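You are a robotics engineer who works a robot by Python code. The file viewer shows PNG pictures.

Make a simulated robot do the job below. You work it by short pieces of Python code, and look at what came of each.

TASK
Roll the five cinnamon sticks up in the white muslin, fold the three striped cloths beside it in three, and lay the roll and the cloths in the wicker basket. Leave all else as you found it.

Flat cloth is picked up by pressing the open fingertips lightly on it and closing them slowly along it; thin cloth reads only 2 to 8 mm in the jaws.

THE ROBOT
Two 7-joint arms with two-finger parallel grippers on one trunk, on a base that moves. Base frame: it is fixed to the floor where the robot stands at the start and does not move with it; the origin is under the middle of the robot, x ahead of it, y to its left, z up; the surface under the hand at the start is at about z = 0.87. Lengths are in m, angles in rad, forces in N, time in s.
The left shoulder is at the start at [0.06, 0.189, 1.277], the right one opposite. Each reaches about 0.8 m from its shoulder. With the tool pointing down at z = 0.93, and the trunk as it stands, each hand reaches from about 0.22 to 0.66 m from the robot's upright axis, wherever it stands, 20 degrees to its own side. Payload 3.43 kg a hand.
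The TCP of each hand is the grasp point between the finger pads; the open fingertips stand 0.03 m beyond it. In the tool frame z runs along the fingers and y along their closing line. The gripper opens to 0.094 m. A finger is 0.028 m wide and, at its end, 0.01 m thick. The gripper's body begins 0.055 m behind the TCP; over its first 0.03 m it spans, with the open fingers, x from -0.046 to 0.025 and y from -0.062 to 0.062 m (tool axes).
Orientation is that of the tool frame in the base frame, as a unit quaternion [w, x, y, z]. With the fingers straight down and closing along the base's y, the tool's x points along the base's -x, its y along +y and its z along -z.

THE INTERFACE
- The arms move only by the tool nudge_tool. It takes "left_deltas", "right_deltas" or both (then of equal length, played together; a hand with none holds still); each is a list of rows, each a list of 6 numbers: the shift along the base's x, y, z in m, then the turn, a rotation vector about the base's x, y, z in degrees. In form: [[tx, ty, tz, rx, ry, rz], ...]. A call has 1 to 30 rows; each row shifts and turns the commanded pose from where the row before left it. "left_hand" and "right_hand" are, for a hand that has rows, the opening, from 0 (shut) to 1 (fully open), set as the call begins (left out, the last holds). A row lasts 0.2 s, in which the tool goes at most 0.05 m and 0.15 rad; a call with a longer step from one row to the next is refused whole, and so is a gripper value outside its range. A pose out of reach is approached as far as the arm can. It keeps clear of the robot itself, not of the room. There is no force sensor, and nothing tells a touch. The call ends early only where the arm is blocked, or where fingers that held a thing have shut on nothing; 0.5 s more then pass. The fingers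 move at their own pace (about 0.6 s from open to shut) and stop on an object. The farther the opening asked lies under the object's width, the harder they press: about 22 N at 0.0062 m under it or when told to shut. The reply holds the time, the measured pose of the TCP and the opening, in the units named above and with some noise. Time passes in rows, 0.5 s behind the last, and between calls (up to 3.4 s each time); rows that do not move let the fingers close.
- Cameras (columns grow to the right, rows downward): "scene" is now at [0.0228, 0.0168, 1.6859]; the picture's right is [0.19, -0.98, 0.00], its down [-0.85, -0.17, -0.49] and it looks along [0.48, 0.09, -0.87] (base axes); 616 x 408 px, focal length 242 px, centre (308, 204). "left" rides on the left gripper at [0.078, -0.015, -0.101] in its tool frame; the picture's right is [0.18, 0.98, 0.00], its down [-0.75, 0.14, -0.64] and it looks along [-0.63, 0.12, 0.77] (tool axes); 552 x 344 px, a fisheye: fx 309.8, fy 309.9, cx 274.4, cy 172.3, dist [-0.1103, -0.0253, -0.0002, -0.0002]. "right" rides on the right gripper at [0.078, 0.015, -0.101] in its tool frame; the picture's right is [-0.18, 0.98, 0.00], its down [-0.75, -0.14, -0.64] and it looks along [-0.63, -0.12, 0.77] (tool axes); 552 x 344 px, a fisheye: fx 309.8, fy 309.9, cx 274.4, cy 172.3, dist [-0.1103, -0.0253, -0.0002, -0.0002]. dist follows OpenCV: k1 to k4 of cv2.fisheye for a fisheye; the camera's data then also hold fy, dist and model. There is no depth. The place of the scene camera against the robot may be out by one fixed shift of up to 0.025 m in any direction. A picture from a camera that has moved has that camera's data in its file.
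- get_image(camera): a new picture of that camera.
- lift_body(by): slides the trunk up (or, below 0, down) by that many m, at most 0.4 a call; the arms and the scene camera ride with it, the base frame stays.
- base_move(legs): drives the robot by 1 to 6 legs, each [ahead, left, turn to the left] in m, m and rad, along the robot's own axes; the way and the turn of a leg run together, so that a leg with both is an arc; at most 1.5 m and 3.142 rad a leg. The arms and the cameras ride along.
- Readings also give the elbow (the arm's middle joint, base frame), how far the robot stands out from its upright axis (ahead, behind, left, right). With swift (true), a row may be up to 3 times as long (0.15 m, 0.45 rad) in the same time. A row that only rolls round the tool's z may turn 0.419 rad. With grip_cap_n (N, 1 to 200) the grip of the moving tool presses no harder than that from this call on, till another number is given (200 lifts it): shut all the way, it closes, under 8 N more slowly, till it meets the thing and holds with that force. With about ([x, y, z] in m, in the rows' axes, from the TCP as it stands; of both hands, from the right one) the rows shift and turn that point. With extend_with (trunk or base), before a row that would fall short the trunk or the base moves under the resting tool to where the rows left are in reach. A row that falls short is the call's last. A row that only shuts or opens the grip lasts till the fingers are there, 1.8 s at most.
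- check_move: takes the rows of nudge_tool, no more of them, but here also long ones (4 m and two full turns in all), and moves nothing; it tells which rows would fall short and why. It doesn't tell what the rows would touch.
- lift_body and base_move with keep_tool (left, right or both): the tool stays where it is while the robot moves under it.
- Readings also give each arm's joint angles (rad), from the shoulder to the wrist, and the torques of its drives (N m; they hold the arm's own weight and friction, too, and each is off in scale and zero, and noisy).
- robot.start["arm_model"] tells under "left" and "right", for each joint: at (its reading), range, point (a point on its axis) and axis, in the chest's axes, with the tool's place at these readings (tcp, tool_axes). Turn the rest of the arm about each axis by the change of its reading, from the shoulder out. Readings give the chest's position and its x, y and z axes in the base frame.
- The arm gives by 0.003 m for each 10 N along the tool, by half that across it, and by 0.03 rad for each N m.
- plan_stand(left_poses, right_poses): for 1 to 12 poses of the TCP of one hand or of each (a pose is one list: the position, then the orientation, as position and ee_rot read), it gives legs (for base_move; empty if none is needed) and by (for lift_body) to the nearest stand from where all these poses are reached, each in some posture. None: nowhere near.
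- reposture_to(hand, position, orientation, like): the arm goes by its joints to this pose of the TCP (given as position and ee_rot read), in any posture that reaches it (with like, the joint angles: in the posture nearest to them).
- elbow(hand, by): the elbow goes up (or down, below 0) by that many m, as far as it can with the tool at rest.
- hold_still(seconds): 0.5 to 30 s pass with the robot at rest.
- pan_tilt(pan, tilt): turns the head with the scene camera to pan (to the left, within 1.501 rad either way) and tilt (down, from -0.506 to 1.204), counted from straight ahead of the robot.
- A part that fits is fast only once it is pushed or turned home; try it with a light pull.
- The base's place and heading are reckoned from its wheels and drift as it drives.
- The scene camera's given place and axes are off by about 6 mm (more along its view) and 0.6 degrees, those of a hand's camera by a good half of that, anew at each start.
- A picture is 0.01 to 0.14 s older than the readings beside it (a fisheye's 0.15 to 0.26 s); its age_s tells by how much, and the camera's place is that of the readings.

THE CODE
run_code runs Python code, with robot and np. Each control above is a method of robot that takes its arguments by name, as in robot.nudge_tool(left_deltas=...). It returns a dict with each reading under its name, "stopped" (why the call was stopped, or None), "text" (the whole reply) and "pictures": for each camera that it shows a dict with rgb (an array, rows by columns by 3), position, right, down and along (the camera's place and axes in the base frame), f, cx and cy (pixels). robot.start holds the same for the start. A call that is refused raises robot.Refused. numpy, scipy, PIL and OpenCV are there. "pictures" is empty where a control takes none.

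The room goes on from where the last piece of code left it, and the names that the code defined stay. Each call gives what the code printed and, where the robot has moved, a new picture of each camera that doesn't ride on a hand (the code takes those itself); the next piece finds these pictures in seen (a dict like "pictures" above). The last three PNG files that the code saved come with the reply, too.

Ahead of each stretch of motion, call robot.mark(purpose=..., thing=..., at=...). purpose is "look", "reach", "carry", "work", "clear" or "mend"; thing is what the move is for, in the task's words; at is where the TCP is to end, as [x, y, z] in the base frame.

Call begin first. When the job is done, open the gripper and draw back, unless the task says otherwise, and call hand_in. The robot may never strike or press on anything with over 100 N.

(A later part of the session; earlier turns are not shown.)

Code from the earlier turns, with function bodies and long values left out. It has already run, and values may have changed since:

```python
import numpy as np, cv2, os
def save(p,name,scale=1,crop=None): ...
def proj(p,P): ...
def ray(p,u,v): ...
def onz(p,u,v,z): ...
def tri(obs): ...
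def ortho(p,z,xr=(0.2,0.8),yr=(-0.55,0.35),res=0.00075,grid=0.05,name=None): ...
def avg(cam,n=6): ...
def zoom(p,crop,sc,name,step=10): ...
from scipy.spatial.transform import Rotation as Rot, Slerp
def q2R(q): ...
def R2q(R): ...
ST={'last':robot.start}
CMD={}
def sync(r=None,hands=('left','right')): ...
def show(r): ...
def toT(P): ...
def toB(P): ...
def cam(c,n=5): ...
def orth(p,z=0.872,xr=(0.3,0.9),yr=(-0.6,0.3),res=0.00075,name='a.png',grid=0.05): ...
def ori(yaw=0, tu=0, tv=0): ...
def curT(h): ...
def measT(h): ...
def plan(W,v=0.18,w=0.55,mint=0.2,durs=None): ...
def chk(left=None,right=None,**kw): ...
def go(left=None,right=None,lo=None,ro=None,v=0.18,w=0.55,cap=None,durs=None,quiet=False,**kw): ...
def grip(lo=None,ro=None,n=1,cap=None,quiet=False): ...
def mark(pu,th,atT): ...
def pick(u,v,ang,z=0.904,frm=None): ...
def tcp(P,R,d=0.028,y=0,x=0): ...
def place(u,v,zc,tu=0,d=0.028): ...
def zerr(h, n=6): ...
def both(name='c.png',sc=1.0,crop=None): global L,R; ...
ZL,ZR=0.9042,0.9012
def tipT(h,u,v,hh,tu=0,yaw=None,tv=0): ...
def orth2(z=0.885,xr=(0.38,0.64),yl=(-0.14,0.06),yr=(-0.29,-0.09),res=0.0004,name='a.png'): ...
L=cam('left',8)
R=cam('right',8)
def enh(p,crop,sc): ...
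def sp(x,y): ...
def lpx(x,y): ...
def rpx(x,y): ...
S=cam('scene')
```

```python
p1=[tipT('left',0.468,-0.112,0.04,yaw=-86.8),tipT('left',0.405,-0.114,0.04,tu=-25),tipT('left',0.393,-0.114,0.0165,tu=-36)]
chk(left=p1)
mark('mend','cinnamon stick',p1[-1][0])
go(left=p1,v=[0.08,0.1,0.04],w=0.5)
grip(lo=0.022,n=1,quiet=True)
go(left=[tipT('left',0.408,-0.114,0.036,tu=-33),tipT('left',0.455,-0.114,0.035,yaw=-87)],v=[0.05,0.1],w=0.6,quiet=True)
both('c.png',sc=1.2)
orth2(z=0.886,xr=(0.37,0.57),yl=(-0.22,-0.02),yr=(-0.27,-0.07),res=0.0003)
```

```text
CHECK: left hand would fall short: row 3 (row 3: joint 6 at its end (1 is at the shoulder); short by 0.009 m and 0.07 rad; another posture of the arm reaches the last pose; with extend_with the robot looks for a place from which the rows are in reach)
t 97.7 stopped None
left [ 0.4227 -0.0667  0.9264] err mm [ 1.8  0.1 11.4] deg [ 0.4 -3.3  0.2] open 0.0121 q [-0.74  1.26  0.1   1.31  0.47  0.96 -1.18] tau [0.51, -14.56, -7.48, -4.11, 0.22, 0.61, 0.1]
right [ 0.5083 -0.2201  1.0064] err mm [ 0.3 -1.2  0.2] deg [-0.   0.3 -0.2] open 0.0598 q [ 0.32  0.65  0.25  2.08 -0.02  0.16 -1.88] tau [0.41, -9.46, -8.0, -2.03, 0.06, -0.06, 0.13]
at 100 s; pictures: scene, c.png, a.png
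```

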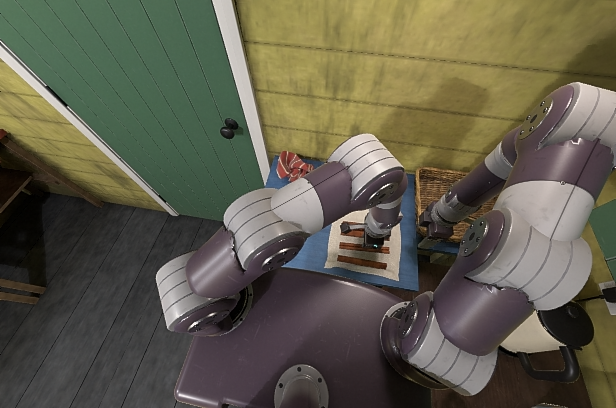

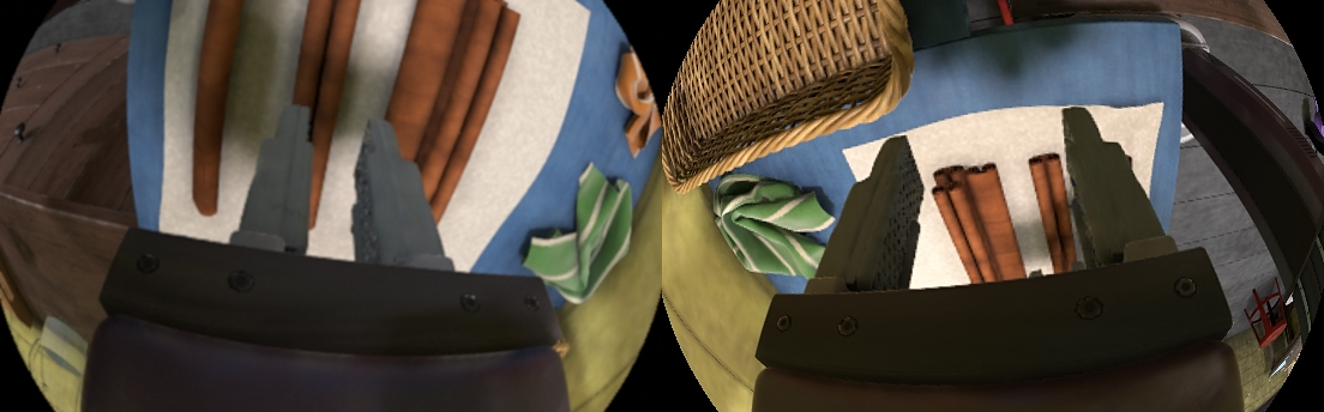

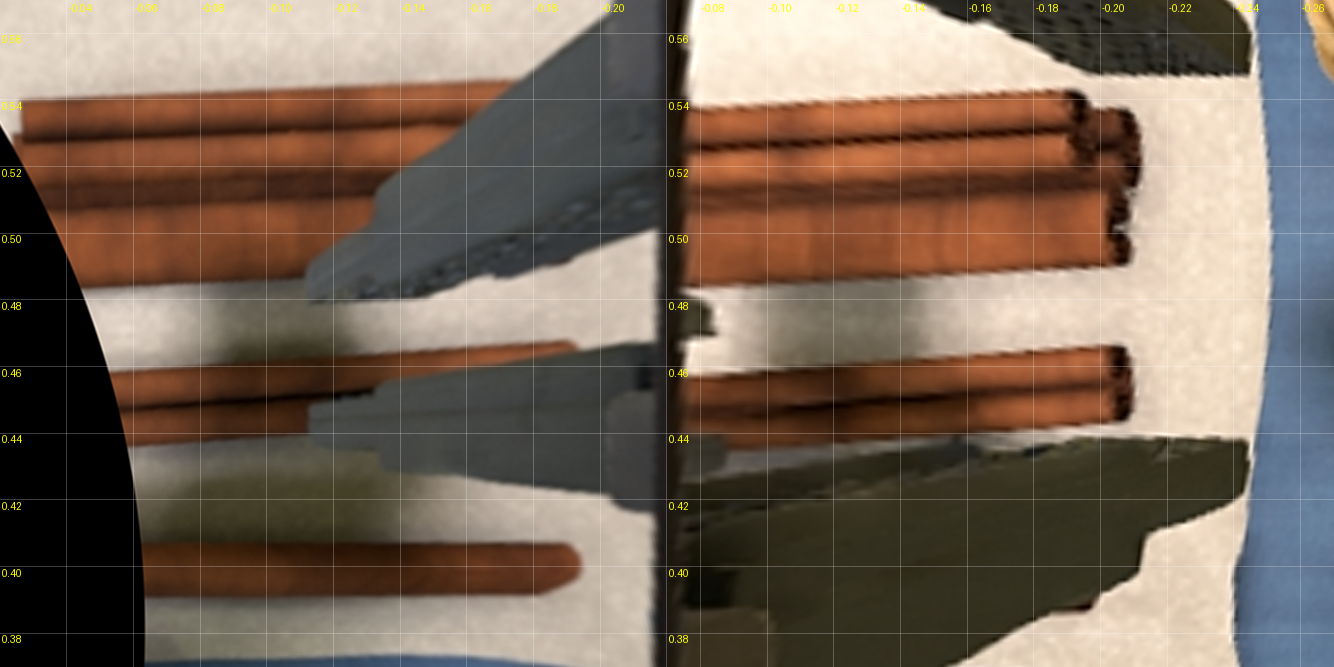

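```python
show(ST['last']); print(ST['last']['text'][:200])
sync(hands=['left']); print(curT('left')[0], (curT('left')[1]*ori(-87).inv()).as_rotvec(degrees=True))
def chk(left=None,right=None,**kw):
    W={h:l for h,l in (('left',left),('right',right)) if l}
    rows,end=plan(W,**{k:v for k,v in kw.items() if k in ('v','w','durs')}); n=len(next(iter(rows.values())))
    a={}
    for h in rows:
        rr=rows[h]
        if n>30:
            g=np.array_split(np.arange(n),30); out=[]
            for ii in g:
                Rr=Rot.identity()
                for i in ii: Rr=Rot.from_rotvec(rr[i,3:],degrees=True)*Rr
                out.append(np.r_[rr[ii,:3].sum(0),Rr.as_rotvec(degrees=True)])
            rr=np.array(out)
        a[h+'_deltas']=rr.tolist()
    t=robot.check_move(**a)['text']
    ok='every row is in reach' in t
    if not ok: print('CHECK (%d rows):'%min(n,30),t)
    return ok
_go=go
def go(left=None,right=None,check=True,**kw):
    if check and any(x is not None for l in (left,right) if l for x in l):
        if not chk(left,right,**kw): raise RuntimeError('not in reach, nothing moved')
    r=_go(left=left,right=right,**kw)
    for h,l in (('left',left),('right',right)):
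        if l:
            e=np.linalg.norm(np.array(r[h+'_position'])-CMD[h][0]); a=(q2R(r[h+'_ee_rot'])*CMD[h][1].inv()).magnitude()
            if e>0.007 or a>0.04: show(r); print(r['text'][:300]); raise RuntimeError('%s hand off its aim by %.4f m %.3f rad'%(h,e,a))
    return r
S=cam('scene'); zoom(S,(320,205,410,285),10,'b.png'); zoom(L,(120,0,330,200),4,'a.png')
```

```text
t 100.3 stopped None
left [ 0.4662 -0.0622  0.9505] err mm [ 1.2 -0.4 11.3] deg [ 0.6 -3.4 -0.2] open 0.0221 q [-0.88  0.96  0.22  1.62 -0.16  0.31 -0.49] tau [-0.02, -14.34, -7.32, -4.03, 0.02, 0.01, 0.11]
right [ 0.5084 -0.2201  1.0061] err mm [ 0.4 -1.2 -0.1] deg [-0.1  0.4 -0.2] open 0.0598 q [ 0.32  0.65  0.25  2.08 -0.02  0.16 -1.88] tau [0.22, -10.36, -8.35, -1.73, 0.04, -0.06, 0.12]
clock: 100.3
left_position: [0.4662, -0.0622, 0.9505]
left_ee_rot: [0.019, 0.647, 0.762, 0.023]
left_opening: 0.0221
left_joint angles: [-0.878, 0.955, 0.215, 1.625, -0.155, 0.314, -0.487]
left_joint 
[ 0.45616196 -0.11457551  0.9505    ] [ 0.22005116 -3.41176981 -0.1678822 ]
at 100 s; pictures: b.png, a.png
```

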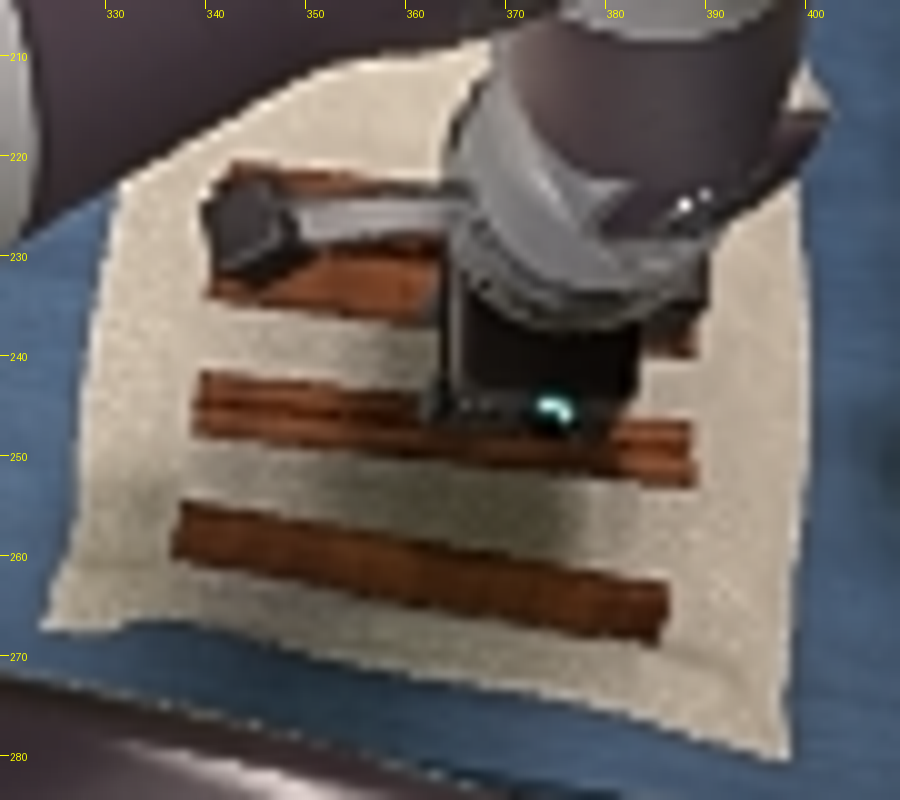

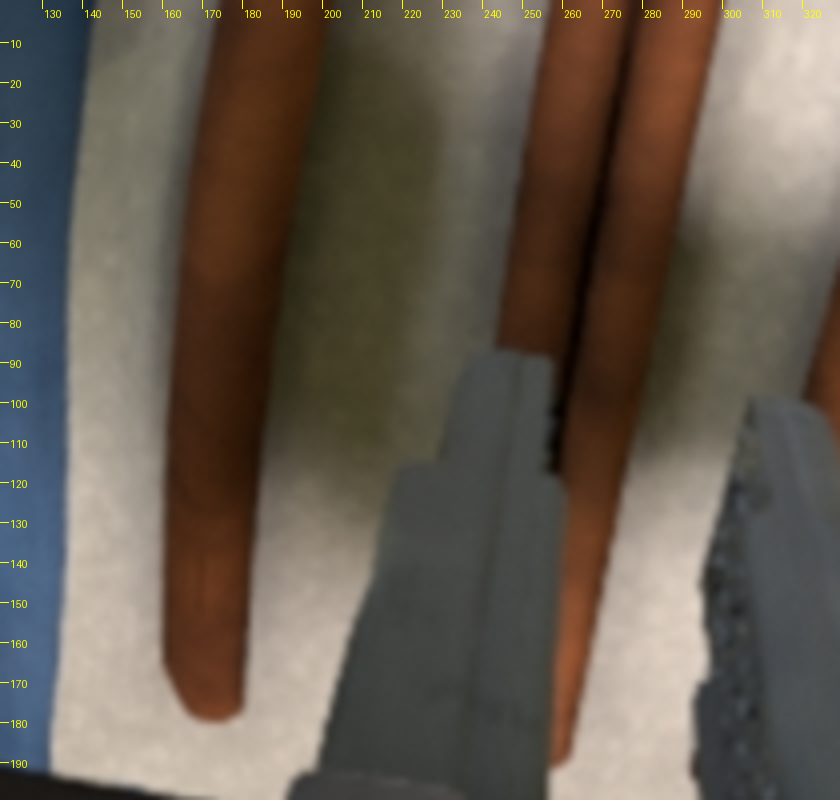

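```python
mark('mend','cinnamon stick',tipT('left',0.451,-0.112,0.004)[0])
go(left=[tipT('left',0.451,-0.112,0.02,yaw=-85.8),tipT('left',0.451,-0.112,0.004,yaw=-85.8)],lo=0.038,v=[0.06,0.05],quiet=True)
r=grip(lo=0,cap=12,n=1,quiet=True); print(r['left_opening'])
Rr=Rot.from_euler('z',3.0,degrees=True)*ori(-90,18)
P=tcp([0.4968,-0.112,ZL-0.03+0.0245],Rr,0.0276)
mark('mend','cinnamon stick',P)
go(left=[tipT('left',0.453,-0.112,0.032,yaw=-86),(P+[-0.003,0,0.016],Rr),(P,Rr)],v=[0.08,0.08,0.04],w=0.4)
print(zerr('left',3))
R=cam('right'); zoom(R,(200,80,350,240),5,'b.png')
```

```text
0.023
t 104.9 stopped None
left [ 0.4977 -0.0566  0.9244] err mm [-0.2 -0.2 -0.5] deg [-0.3 -0.1  0.1] open 0.023 q [-0.92  0.9   0.5   1.43 -1.13  0.28  0.49] tau [0.07, -14.33, -7.58, -4.57, -0.21, 0.14, 0.21]
right [ 0.5083 -0.2202  1.0061] err mm [ 0.3 -1.3 -0.1] deg [-0.1  0.4 -0.2] open 0.0598 q [ 0.32  0.66  0.23  2.09 -0.02  0.16 -1.88] tau [0.33, -10.24, -7.81, -1.8, 0.03, -0.01, 0.12]
[-0.9  0.1 -0.7]
at 105 s; pictures: scene, b.png
```

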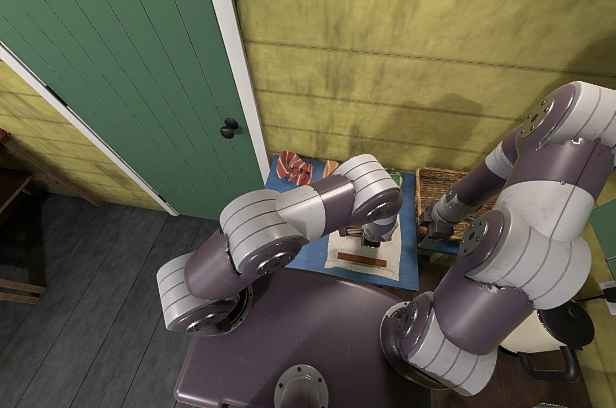

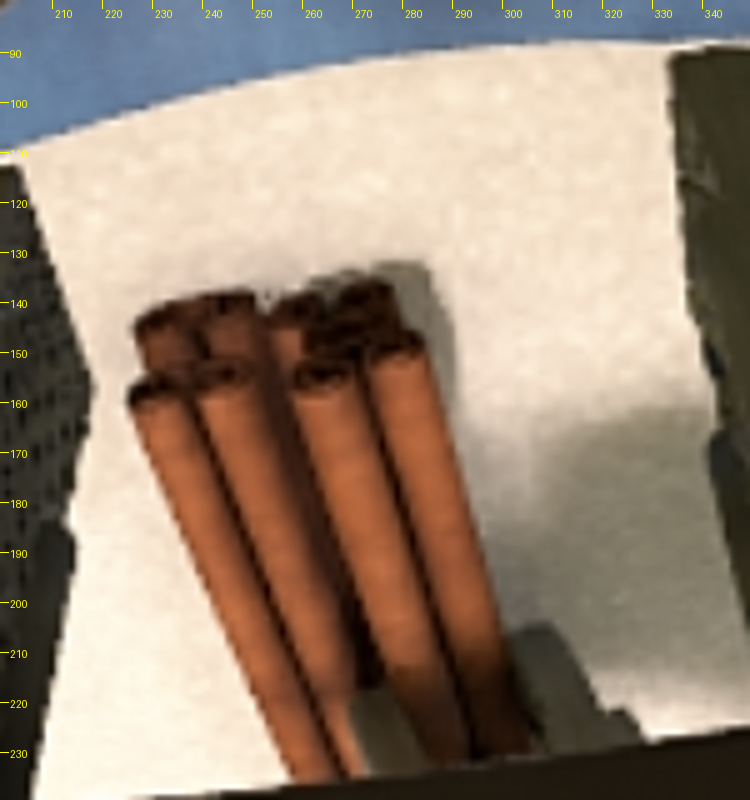

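```python
go(left=[(P+[0.0035,0,-0.0005],Rr)],v=0.02,quiet=True)
grip(lo=0.031,n=1,quiet=True)
mark('mend','cinnamon stick',tipT('left',0.425,-0.114,0.004)[0])
go(left=[(P+[-0.003,0,0.022],Rr),tipT('left',0.42,-0.114,0.045),tipT('left',0.405,-0.114,0.03),tipT('left',0.405,-0.114,0.016),tipT('left',0.430,-0.114,0.016)],v=[0.06,0.12,0.08,0.06,0.05],lo=None,quiet=True) if False else None
go(left=[(P+[-0.003,0,0.022],Rr)],v=0.07,quiet=True)
go(left=[tipT('left',0.42,-0.114,0.045),tipT('left',0.407,-0.114,0.03),tipT('left',0.407,-0.114,0.016),tipT('left',0.428,-0.114,0.016)],v=[0.12,0.08,0.06,0.04],lo=0.05)
both('c.png',sc=1.2)
orth2(z=0.886,xr=(0.37,0.57),yl=(-0.22,-0.02),yr=(-0.27,-0.07),res=0.0003)
```

```text
t 109.0 stopped None
left [ 0.4386 -0.0642  0.9201] err mm [ 0.4  0.6 -0.1] deg [-0.2  0.1  0.3] open 0.05 q [-0.9   1.09  0.08  1.72  0.01  0.25 -0.67] tau [-0.32, -14.26, -6.77, -3.48, -0.09, 0.01, 0.17]
right [ 0.5084 -0.2201  1.0061] err mm [ 0.4 -1.2 -0.1] deg [-0.1  0.4 -0.2] open 0.0598 q [ 0.32  0.66  0.23  2.09 -0.02  0.16 -1.88] tau [0.25, -10.45, -8.27, -1.42, 0.02, -0.02, 0.14]
at 109 s; pictures: scene, c.png, a.png
```

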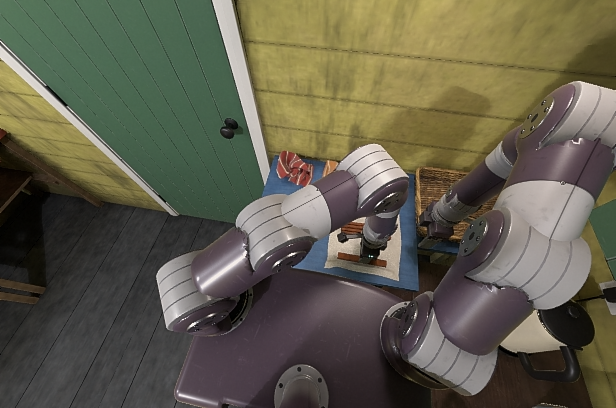

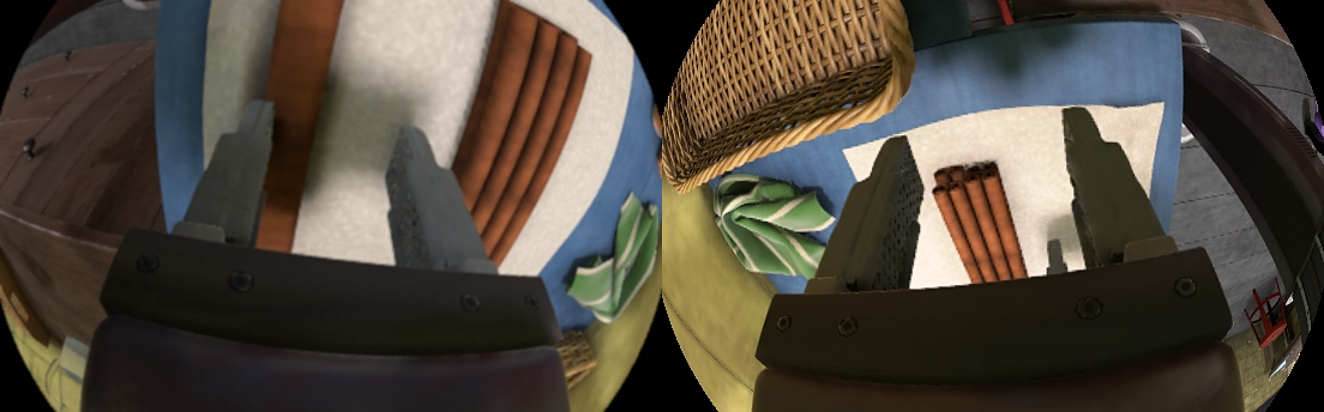

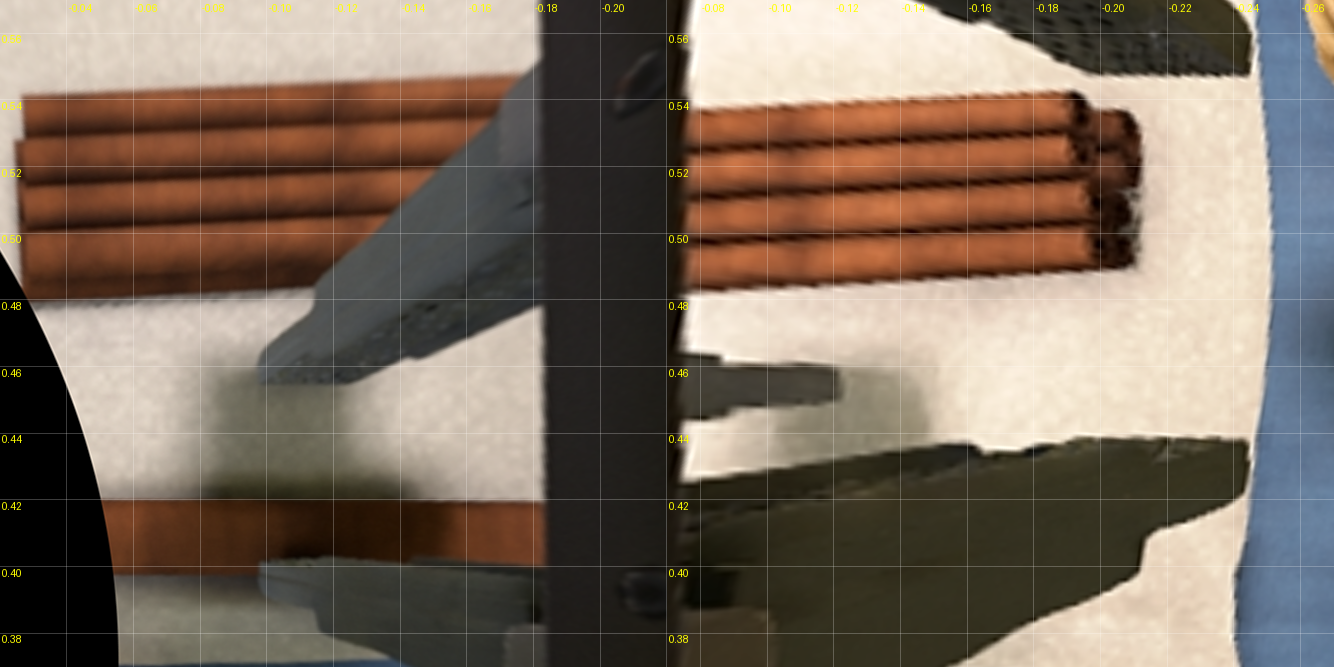

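```python
go(left=[tipT('left',0.410,-0.113,0.016),tipT('left',0.408,-0.113,0.004)],v=[0.06,0.04],lo=0.042,quiet=True)
r=grip(lo=0,cap=12,n=1,quiet=True); print(r['left_opening'])
mark('mend','cinnamon stick',tipT('left',0.509,-0.112,0.0305)[0])
go(left=[tipT('left',0.415,-0.113,0.04),tipT('left',0.50,-0.112,0.048,yaw=-87.4),tipT('left',0.5092,-0.112,0.0305,yaw=-87.4)],v=[0.08,0.12,0.04],quiet=True)
print(zerr('left',3))
grip(lo=0.066,n=1,quiet=True)
both('c.png',sc=1.2)
orth2(z=0.899,xr=(0.42,0.62),yl=(-0.22,-0.02),yr=(-0.27,-0.07),res=0.0003)
```

```text
0.0232
[ 0.2 -0.2  0.3]
at 115 s; pictures: scene, c.png, a.png
```

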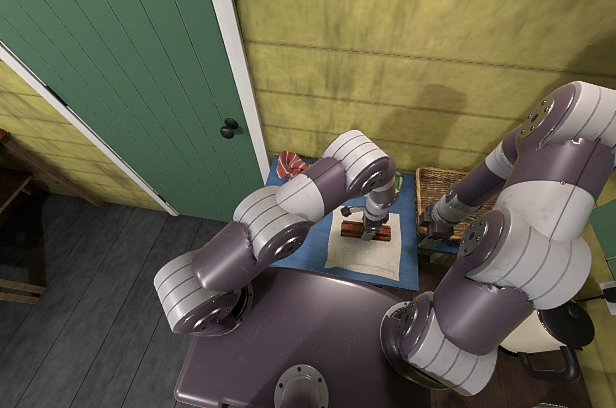

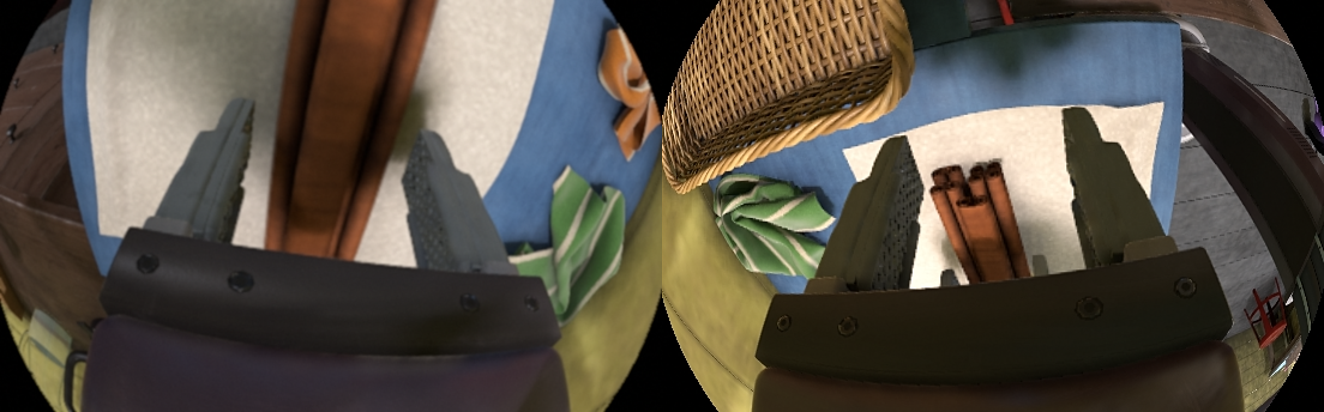

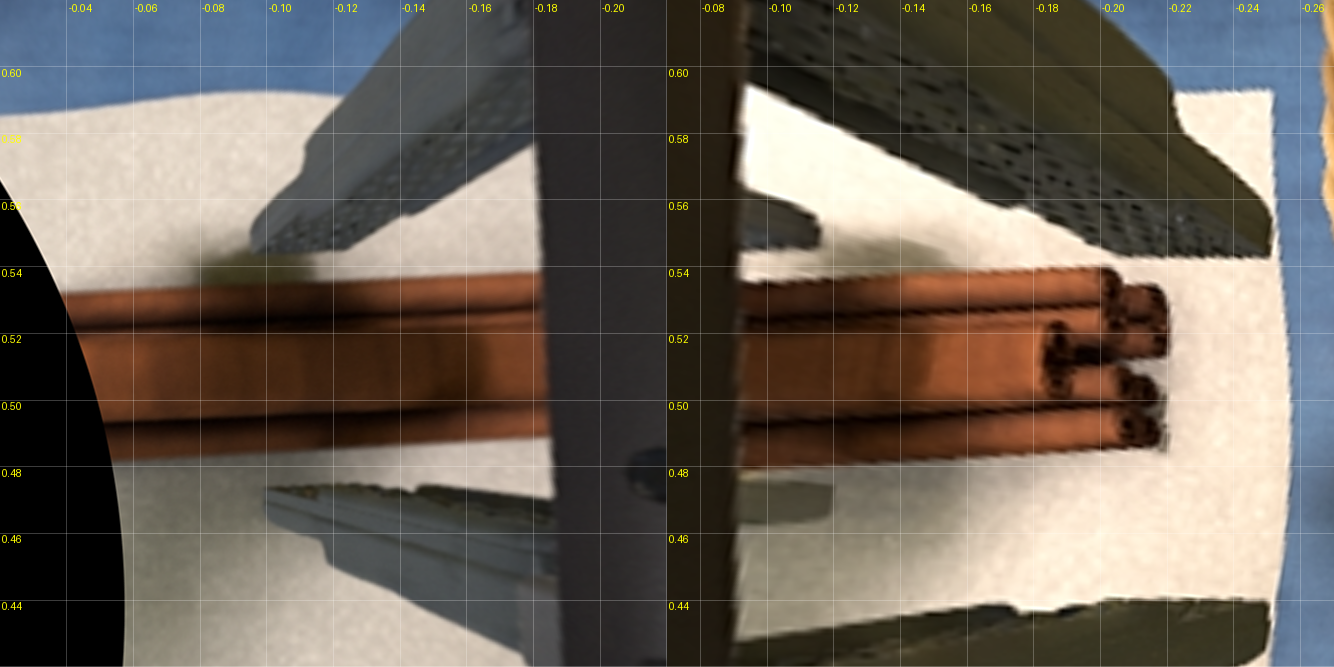

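```python
mark('mend','cinnamon stick',tipT('left',0.5225,-0.112,0.0305)[0])
r=grip(lo=0,cap=8,n=1,quiet=True); print(r['left_opening'])
go(left=[tipT('left',0.513,-0.112,0.0345,yaw=-87.4),tipT('left',0.5222,-0.112,0.0345,yaw=-87.4),tipT('left',0.5225,-0.112,0.0312,yaw=-87.4)],v=0.025,quiet=True)
print(zerr('left',3))
grip(lo=0.04,n=1,quiet=True)
go(left=[tipT('left',0.510,-0.112,0.031,yaw=-87.2)],lo=0.07,durs=[0.6],quiet=True)
both('c.png',sc=1.2)
orth2(z=0.899,xr=(0.42,0.62),yl=(-0.22,-0.02),yr=(-0.27,-0.07),res=0.0003)
```

```text
0.0
[-0.4  0.3  0.4]
at 122 s; pictures: scene, c.png, a.png
```

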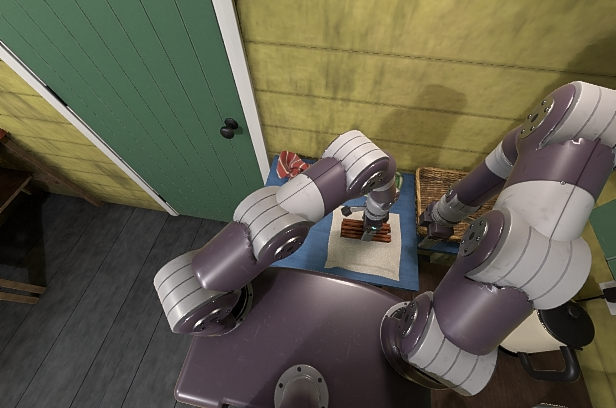

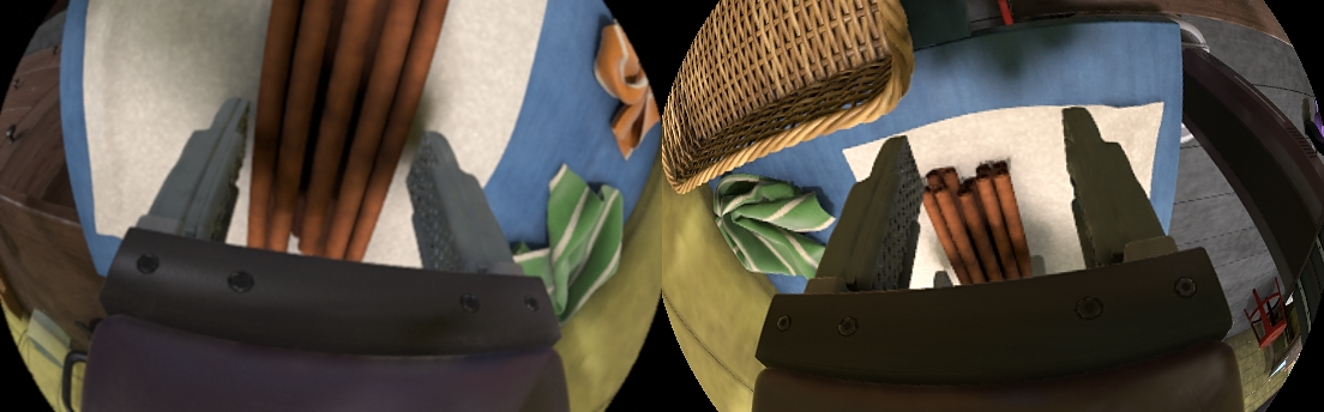

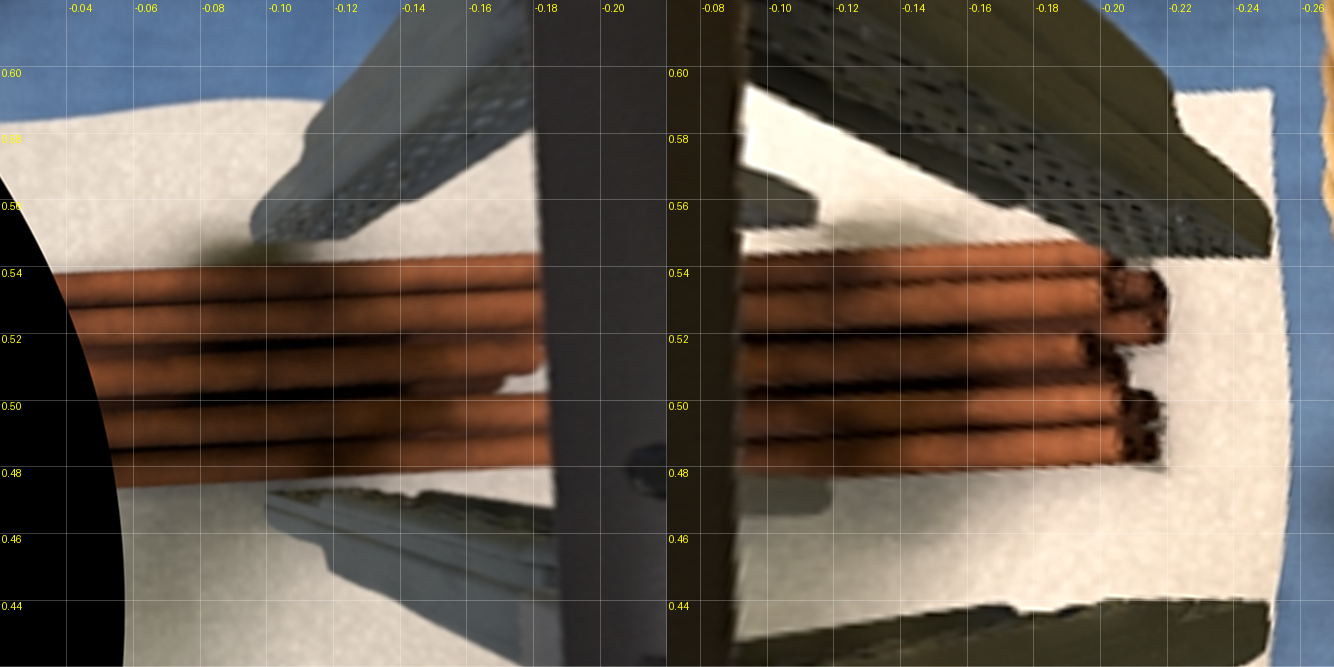

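```python
mark('mend','cinnamon sticks',tipT('left',0.509,-0.112,0.003)[0])
go(left=[tipT('left',0.509,-0.112,0.03,yaw=-87.2),tipT('left',0.509,-0.112,0.003,yaw=-87.2)],lo=0.082,durs=[0.3,0.6],quiet=True)
r=grip(lo=0.05,cap=4,n=1)
both('c.png',sc=1.2); zoom(R,(200,80,350,240),5,'b.png')
```

```text
t 128.9 stopped None
left [ 0.5186 -0.0533  0.9073] err mm [0.2 0.4 0.1] deg [0.1 0.2 0.1] open 0.0596 q [-0.76  1.23  0.04  1.44  0.    0.44 -0.75] tau [0.12, -15.13, -7.93, -4.28, -0.07, 0.11, 0.15]
right [ 0.5083 -0.2201  1.0061] err mm [ 0.3 -1.2 -0.1] deg [-0.1  0.4 -0.2] open 0.0598 q [ 0.32  0.66  0.23  2.09 -0.02  0.16 -1.88] tau [0.56, -10.17, -7.94, -1.32, -0.04, -0.04, 0.15]
at 131 s; pictures: scene, c.png, b.png
```

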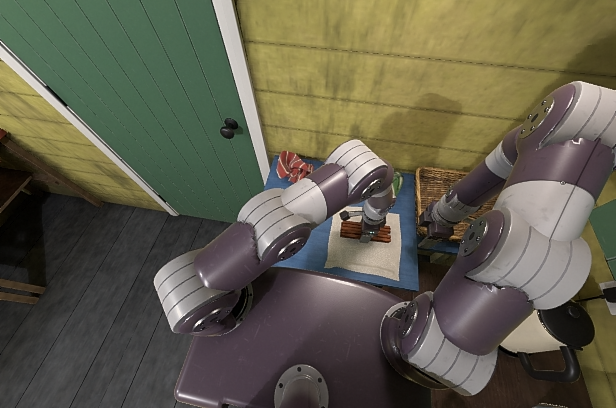

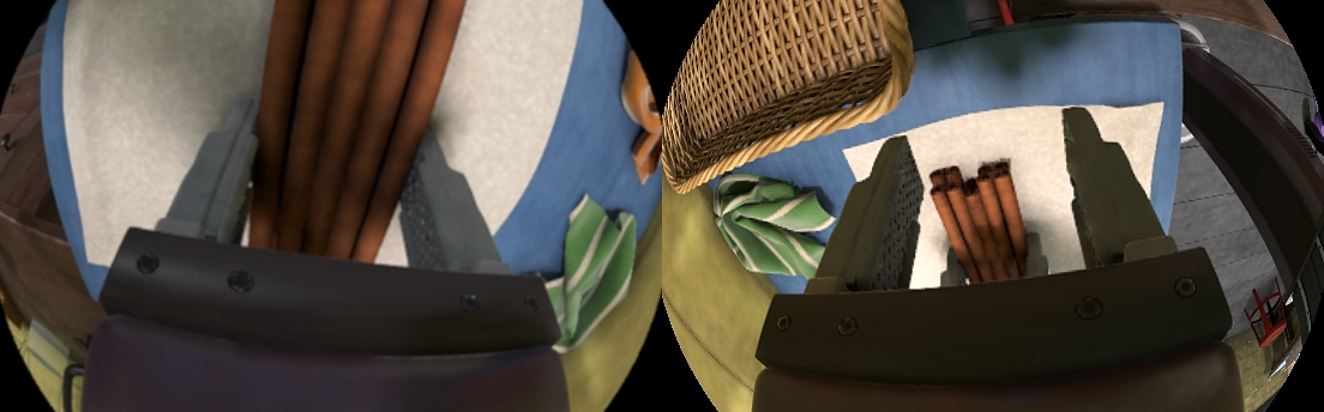

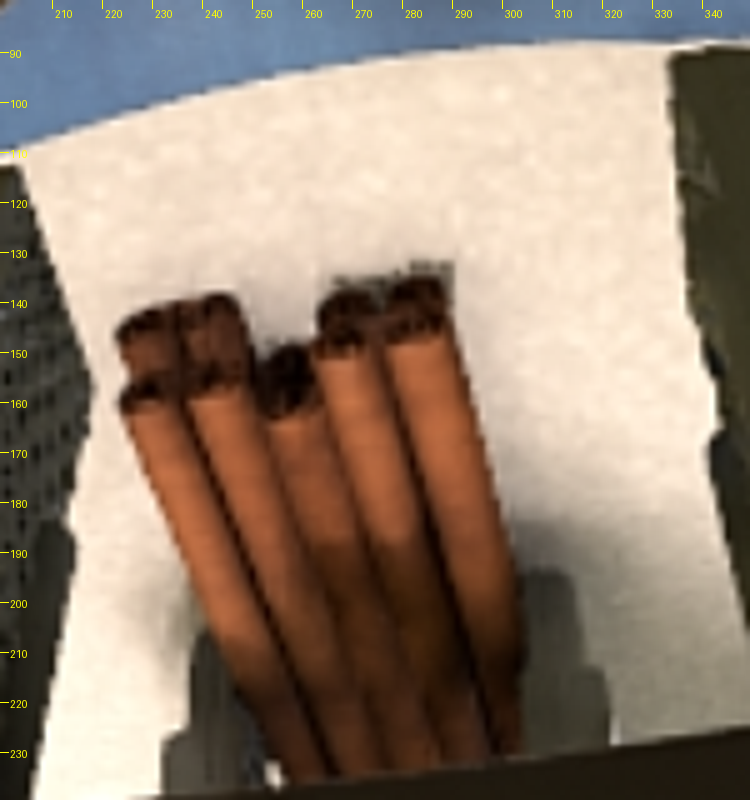

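```python
go(left=[tipT('left',0.5075,-0.112,0.005,yaw=-88.2),tipT('left',0.504,-0.112,0.005,yaw=-90),tipT('left',0.504,-0.112,0.003,yaw=-90)],durs=[0.4,0.4,0.4],quiet=True)
grip(lo=0.068,n=1,quiet=True)
mark('reach','white muslin, far edge',tipT('left',0.59,-0.008,0.0)[0])
go(left=[tipT('left',0.504,-0.112,0.04)],v=0.08,quiet=True)
go(left=[tipT('left',0.55,-0.04,0.05),tipT('left',0.588,-0.008,0.025)],right=[tipT('right',0.55,-0.235,0.07),tipT('right',0.590,-0.215,0.025)],lo=0.024,ro=0.024,v=[0.15,0.12])
both('c.png',sc=1.2)
orth2(z=0.874,xr=(0.44,0.64),yl=(-0.14,0.06),yr=(-0.28,-0.08),res=0.0003)
```

```text
t 137.8 stopped None
left [0.585  0.059  0.9294] err mm [-0.1  0.4  0.2] deg [0.1 0.1 0.1] open 0.0407 q [-0.48  1.16  0.06  1.46  0.    0.46 -1.08] tau [0.47, -15.02, -8.01, -4.84, 0.03, 0.16, 0.13]
right [ 0.6102 -0.1475  0.9261] err mm [-0.3 -0.7 -0.1] deg [-0.   0.2 -0. ] open 0.0247 q [ 0.1   1.04  0.16  1.63 -0.    0.31 -1.67] tau [0.23, -12.95, -9.78, -2.38, 0.1, 0.0, 0.07]
at 138 s; pictures: scene, c.png, a.png
```

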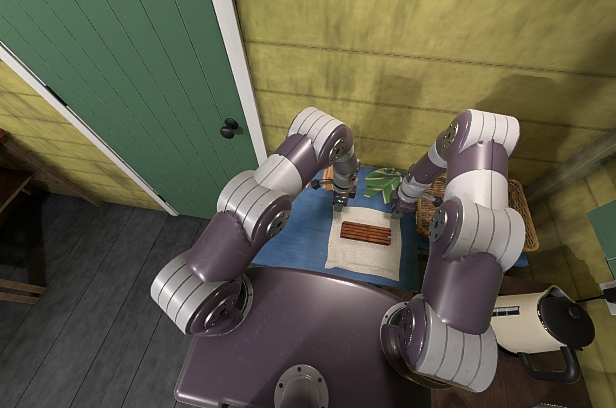

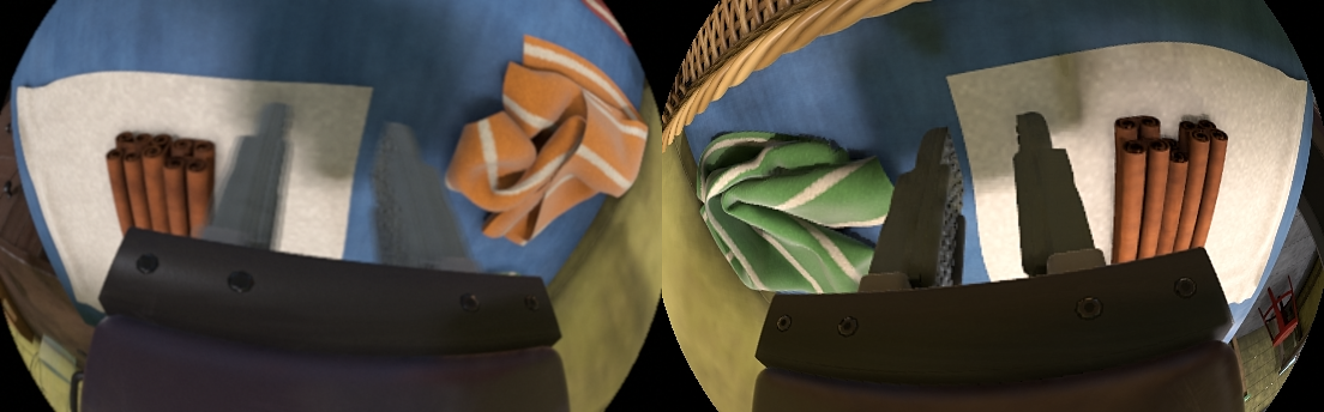

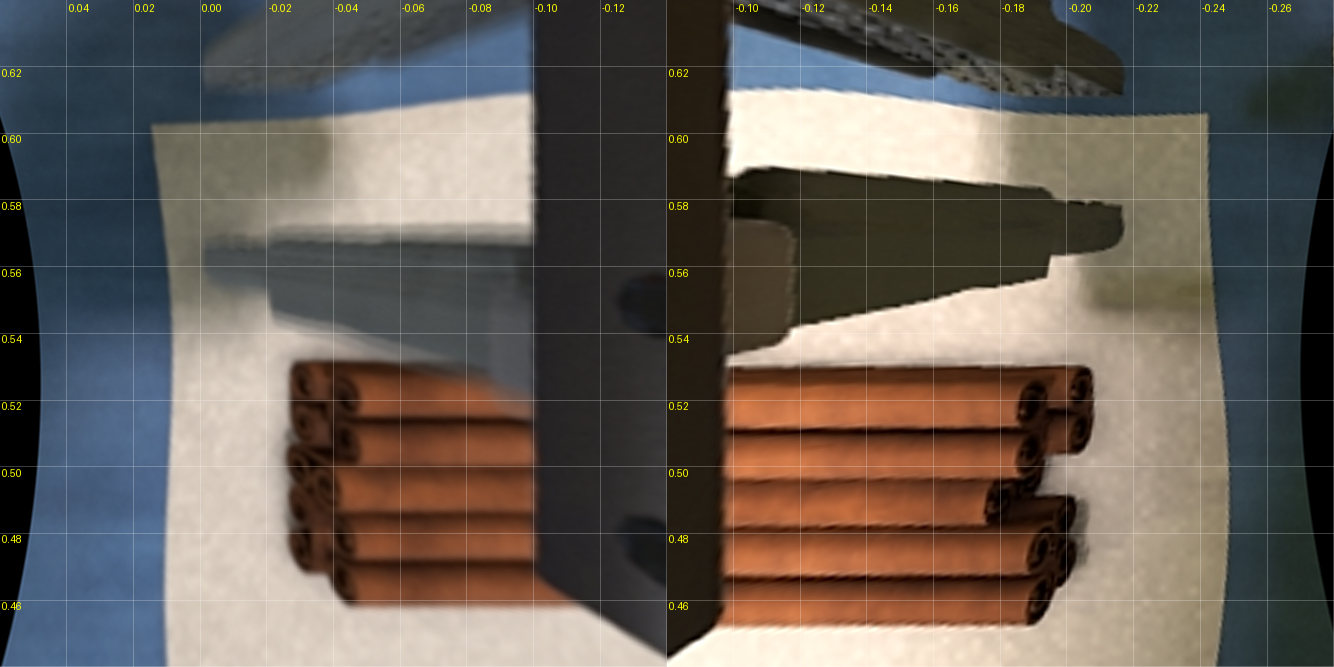

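```python
go(left=[tipT('left',0.5885,-0.008,0.008),tipT('left',0.5885,-0.008,-0.0013)],right=[tipT('right',0.5907,-0.215,0.008),tipT('right',0.5907,-0.215,-0.0013)],lo=0.024,ro=0.024,cap=20,v=[0.06,0.025],quiet=True)
eL,eR=zerr('left',4),zerr('right',4); print(eL,eR,ST['last']['left_opening'],ST['last']['right_opening'])
both('a.png',sc=2.0,crop=(110,20,440,260))
```

```text
[0.1 0.  2.4] [2.4 0.2 1.6] 0.0238 0.0209
at 140 s; pictures: scene, a.png
```

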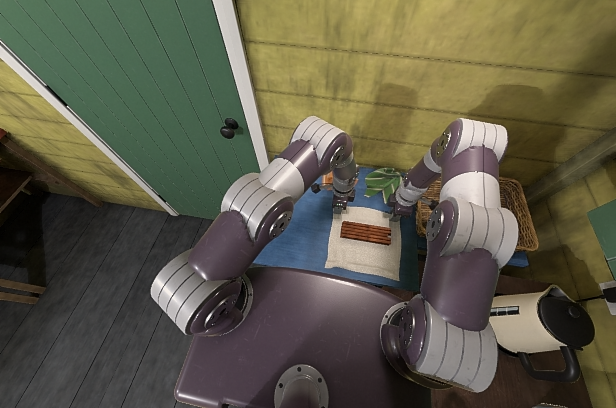

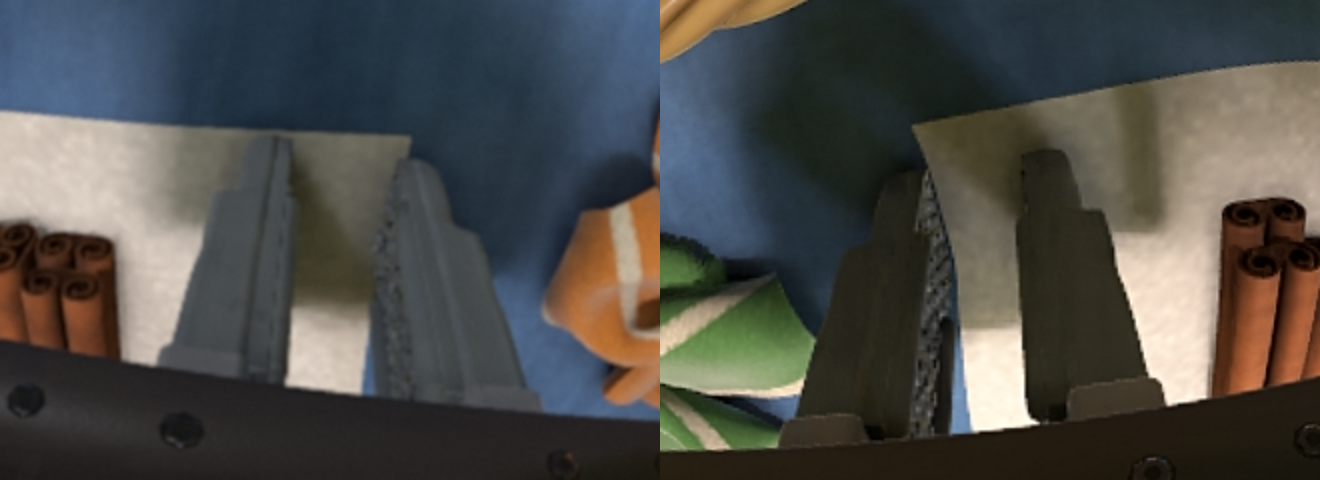

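```python
mark('work','white muslin, roll over the cinnamon sticks',tipT('left',0.578,-0.008,-0.001)[0])
go(left=[tipT('left',0.578,-0.008,-0.0008)],right=[tipT('right',0.581,-0.215,-0.0012)],lo=0,ro=0,cap=7,durs=[1.0])
both('a.png',sc=2.0,crop=(110,20,440,260))
```

```text
t 141.6 stopped None
left [0.5752 0.0575 0.9049] err mm [0.  0.  1.5] deg [-0.1 -0.1  0.1] open 0.0 q [-0.49  1.2   0.08  1.45  0.    0.41 -1.07] tau [-0.23, -13.3, -6.88, -4.45, -0.13, -0.06, 0.19]
right [ 0.6015 -0.1484  0.9005] err mm [-0.1 -0.6  0.5] deg [ 0.1  0.3 -0.3] open 0.0018 q [ 0.1   1.1   0.18  1.6   0.01  0.26 -1.69] tau [0.66, -11.91, -7.62, -1.33, 0.01, 0.09, 0.18]
at 142 s; pictures: scene, a.png
```

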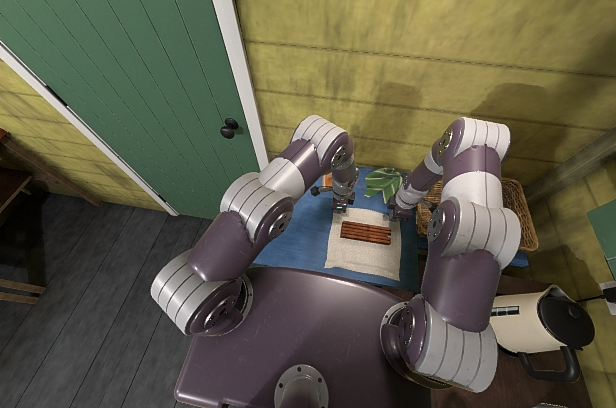

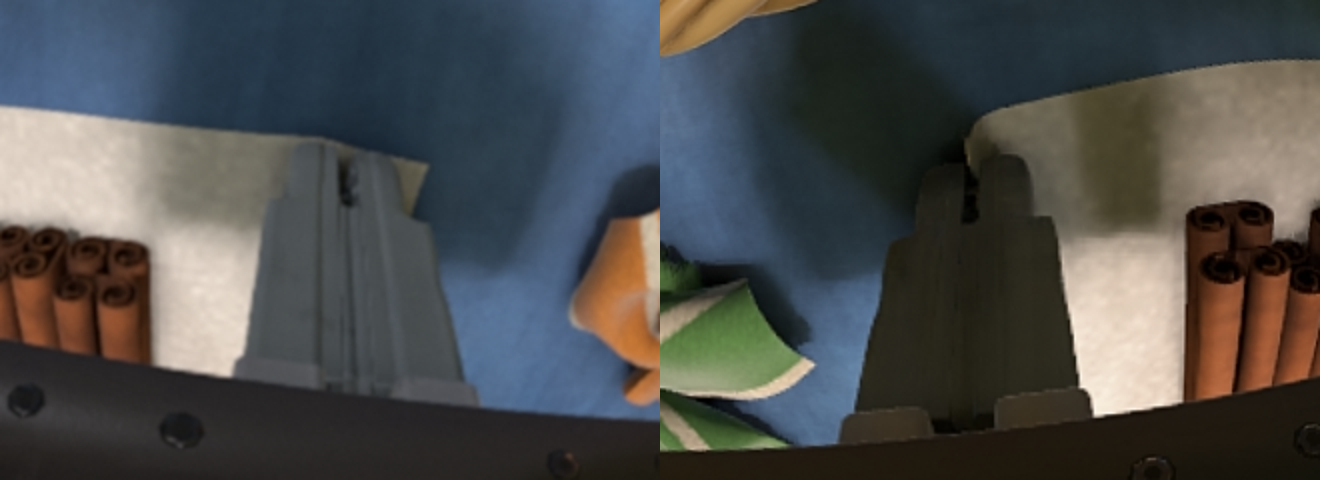

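```python
c=onz(L,110+428/2,20+163/2,0.8745); print(c)
ue=c[0]+0.0005
mark('mend','white muslin, far edge',tipT('left',ue-0.021,-0.008,-0.001)[0])
go(left=[tipT('left',0.579,-0.008,0.005)],durs=[0.3],quiet=True)
go(left=[tipT('left',ue+0.0025-0.0125,-0.006,0.005,tu=-1.5),tipT('left',ue+0.0025-0.0125,-0.006,-0.0005,tu=-1.5)],lo=0.025,cap=20,durs=[0.5,0.4],quiet=True)
print(zerr('left',3),ST['last']['left_opening'])
L=cam('left',3); zoom(L,(200,50,380,190),5,'b.png')
```

```text
[0.59792392 0.0094375  0.8745    ]
[-0.2  0.8  1.6] 0.0248
at 144 s; pictures: scene, b.png
```

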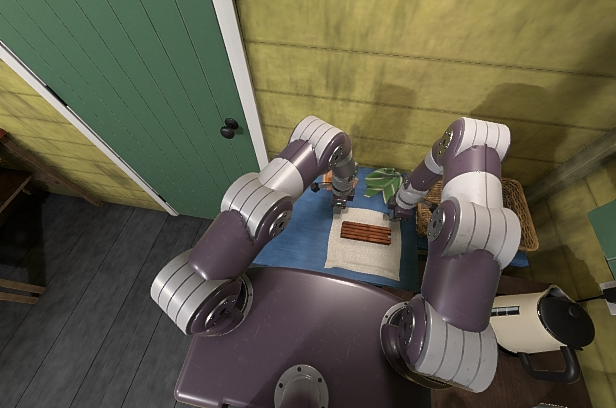

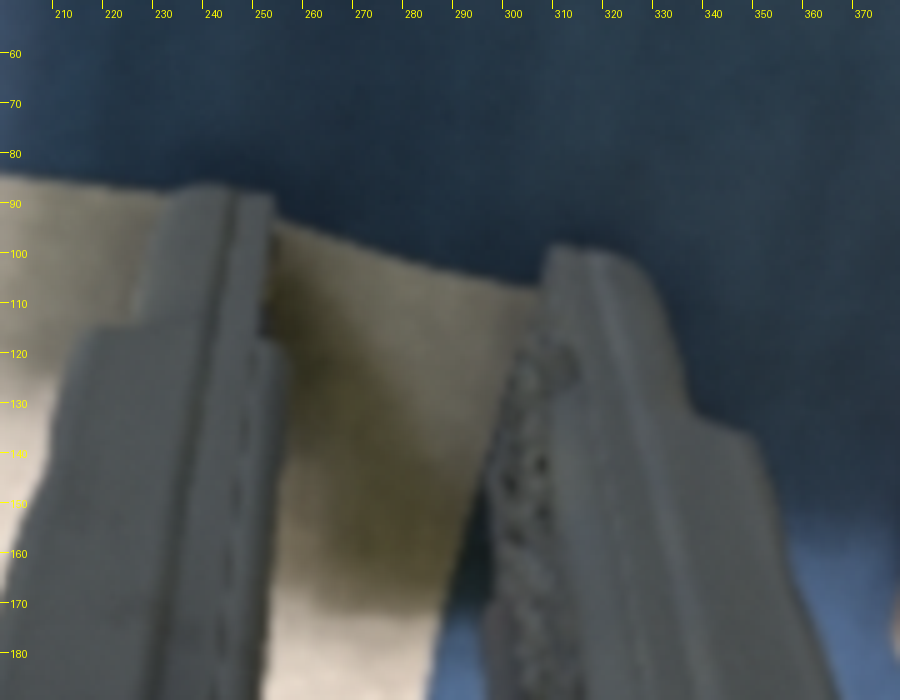

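```python
u0=ue+0.0055-0.0125
go(left=[tipT('left',u0-0.002,-0.008,0.004,tu=-1.0),tipT('left',u0,-0.008,0.003,tu=-1.0),tipT('left',u0,-0.008,-0.0008,tu=-1.0)],durs=[0.2,0.2,0.4],quiet=True)
print(zerr('left',3))
L=cam('left',3); zoom(L,(200,50,380,190),4,'b.png')
go(left=[tipT('left',u0-0.011,-0.008,-0.0008,tu=-1.0)],lo=0,cap=7,durs=[1.0])
both('a.png',sc=2.0,crop=(110,20,440,260))
```

```text
[-0.2  0.4  1.7]
t 146.3 stopped None
left [0.5791 0.0574 0.9048] err mm [ 1.  -0.4  1.4] deg [-0.2  0.   0.1] open 0.0027 q [-0.48  1.22  0.08  1.42  0.02  0.45 -1.1 ] tau [-0.43, -13.4, -6.01, -3.31, -0.05, 0.18, 0.19]
right [ 0.6018 -0.1486  0.9005] err mm [ 0.2 -0.8  0.5] deg [ 0.2  0.4 -0.3] open 0.002 q [ 0.1   1.1   0.18  1.6   0.01  0.26 -1.69] tau [0.62, -11.77, -8.56, -2.0, -0.05, -0.15, 0.15]
at 146 s; pictures: scene, b.png, a.png
```

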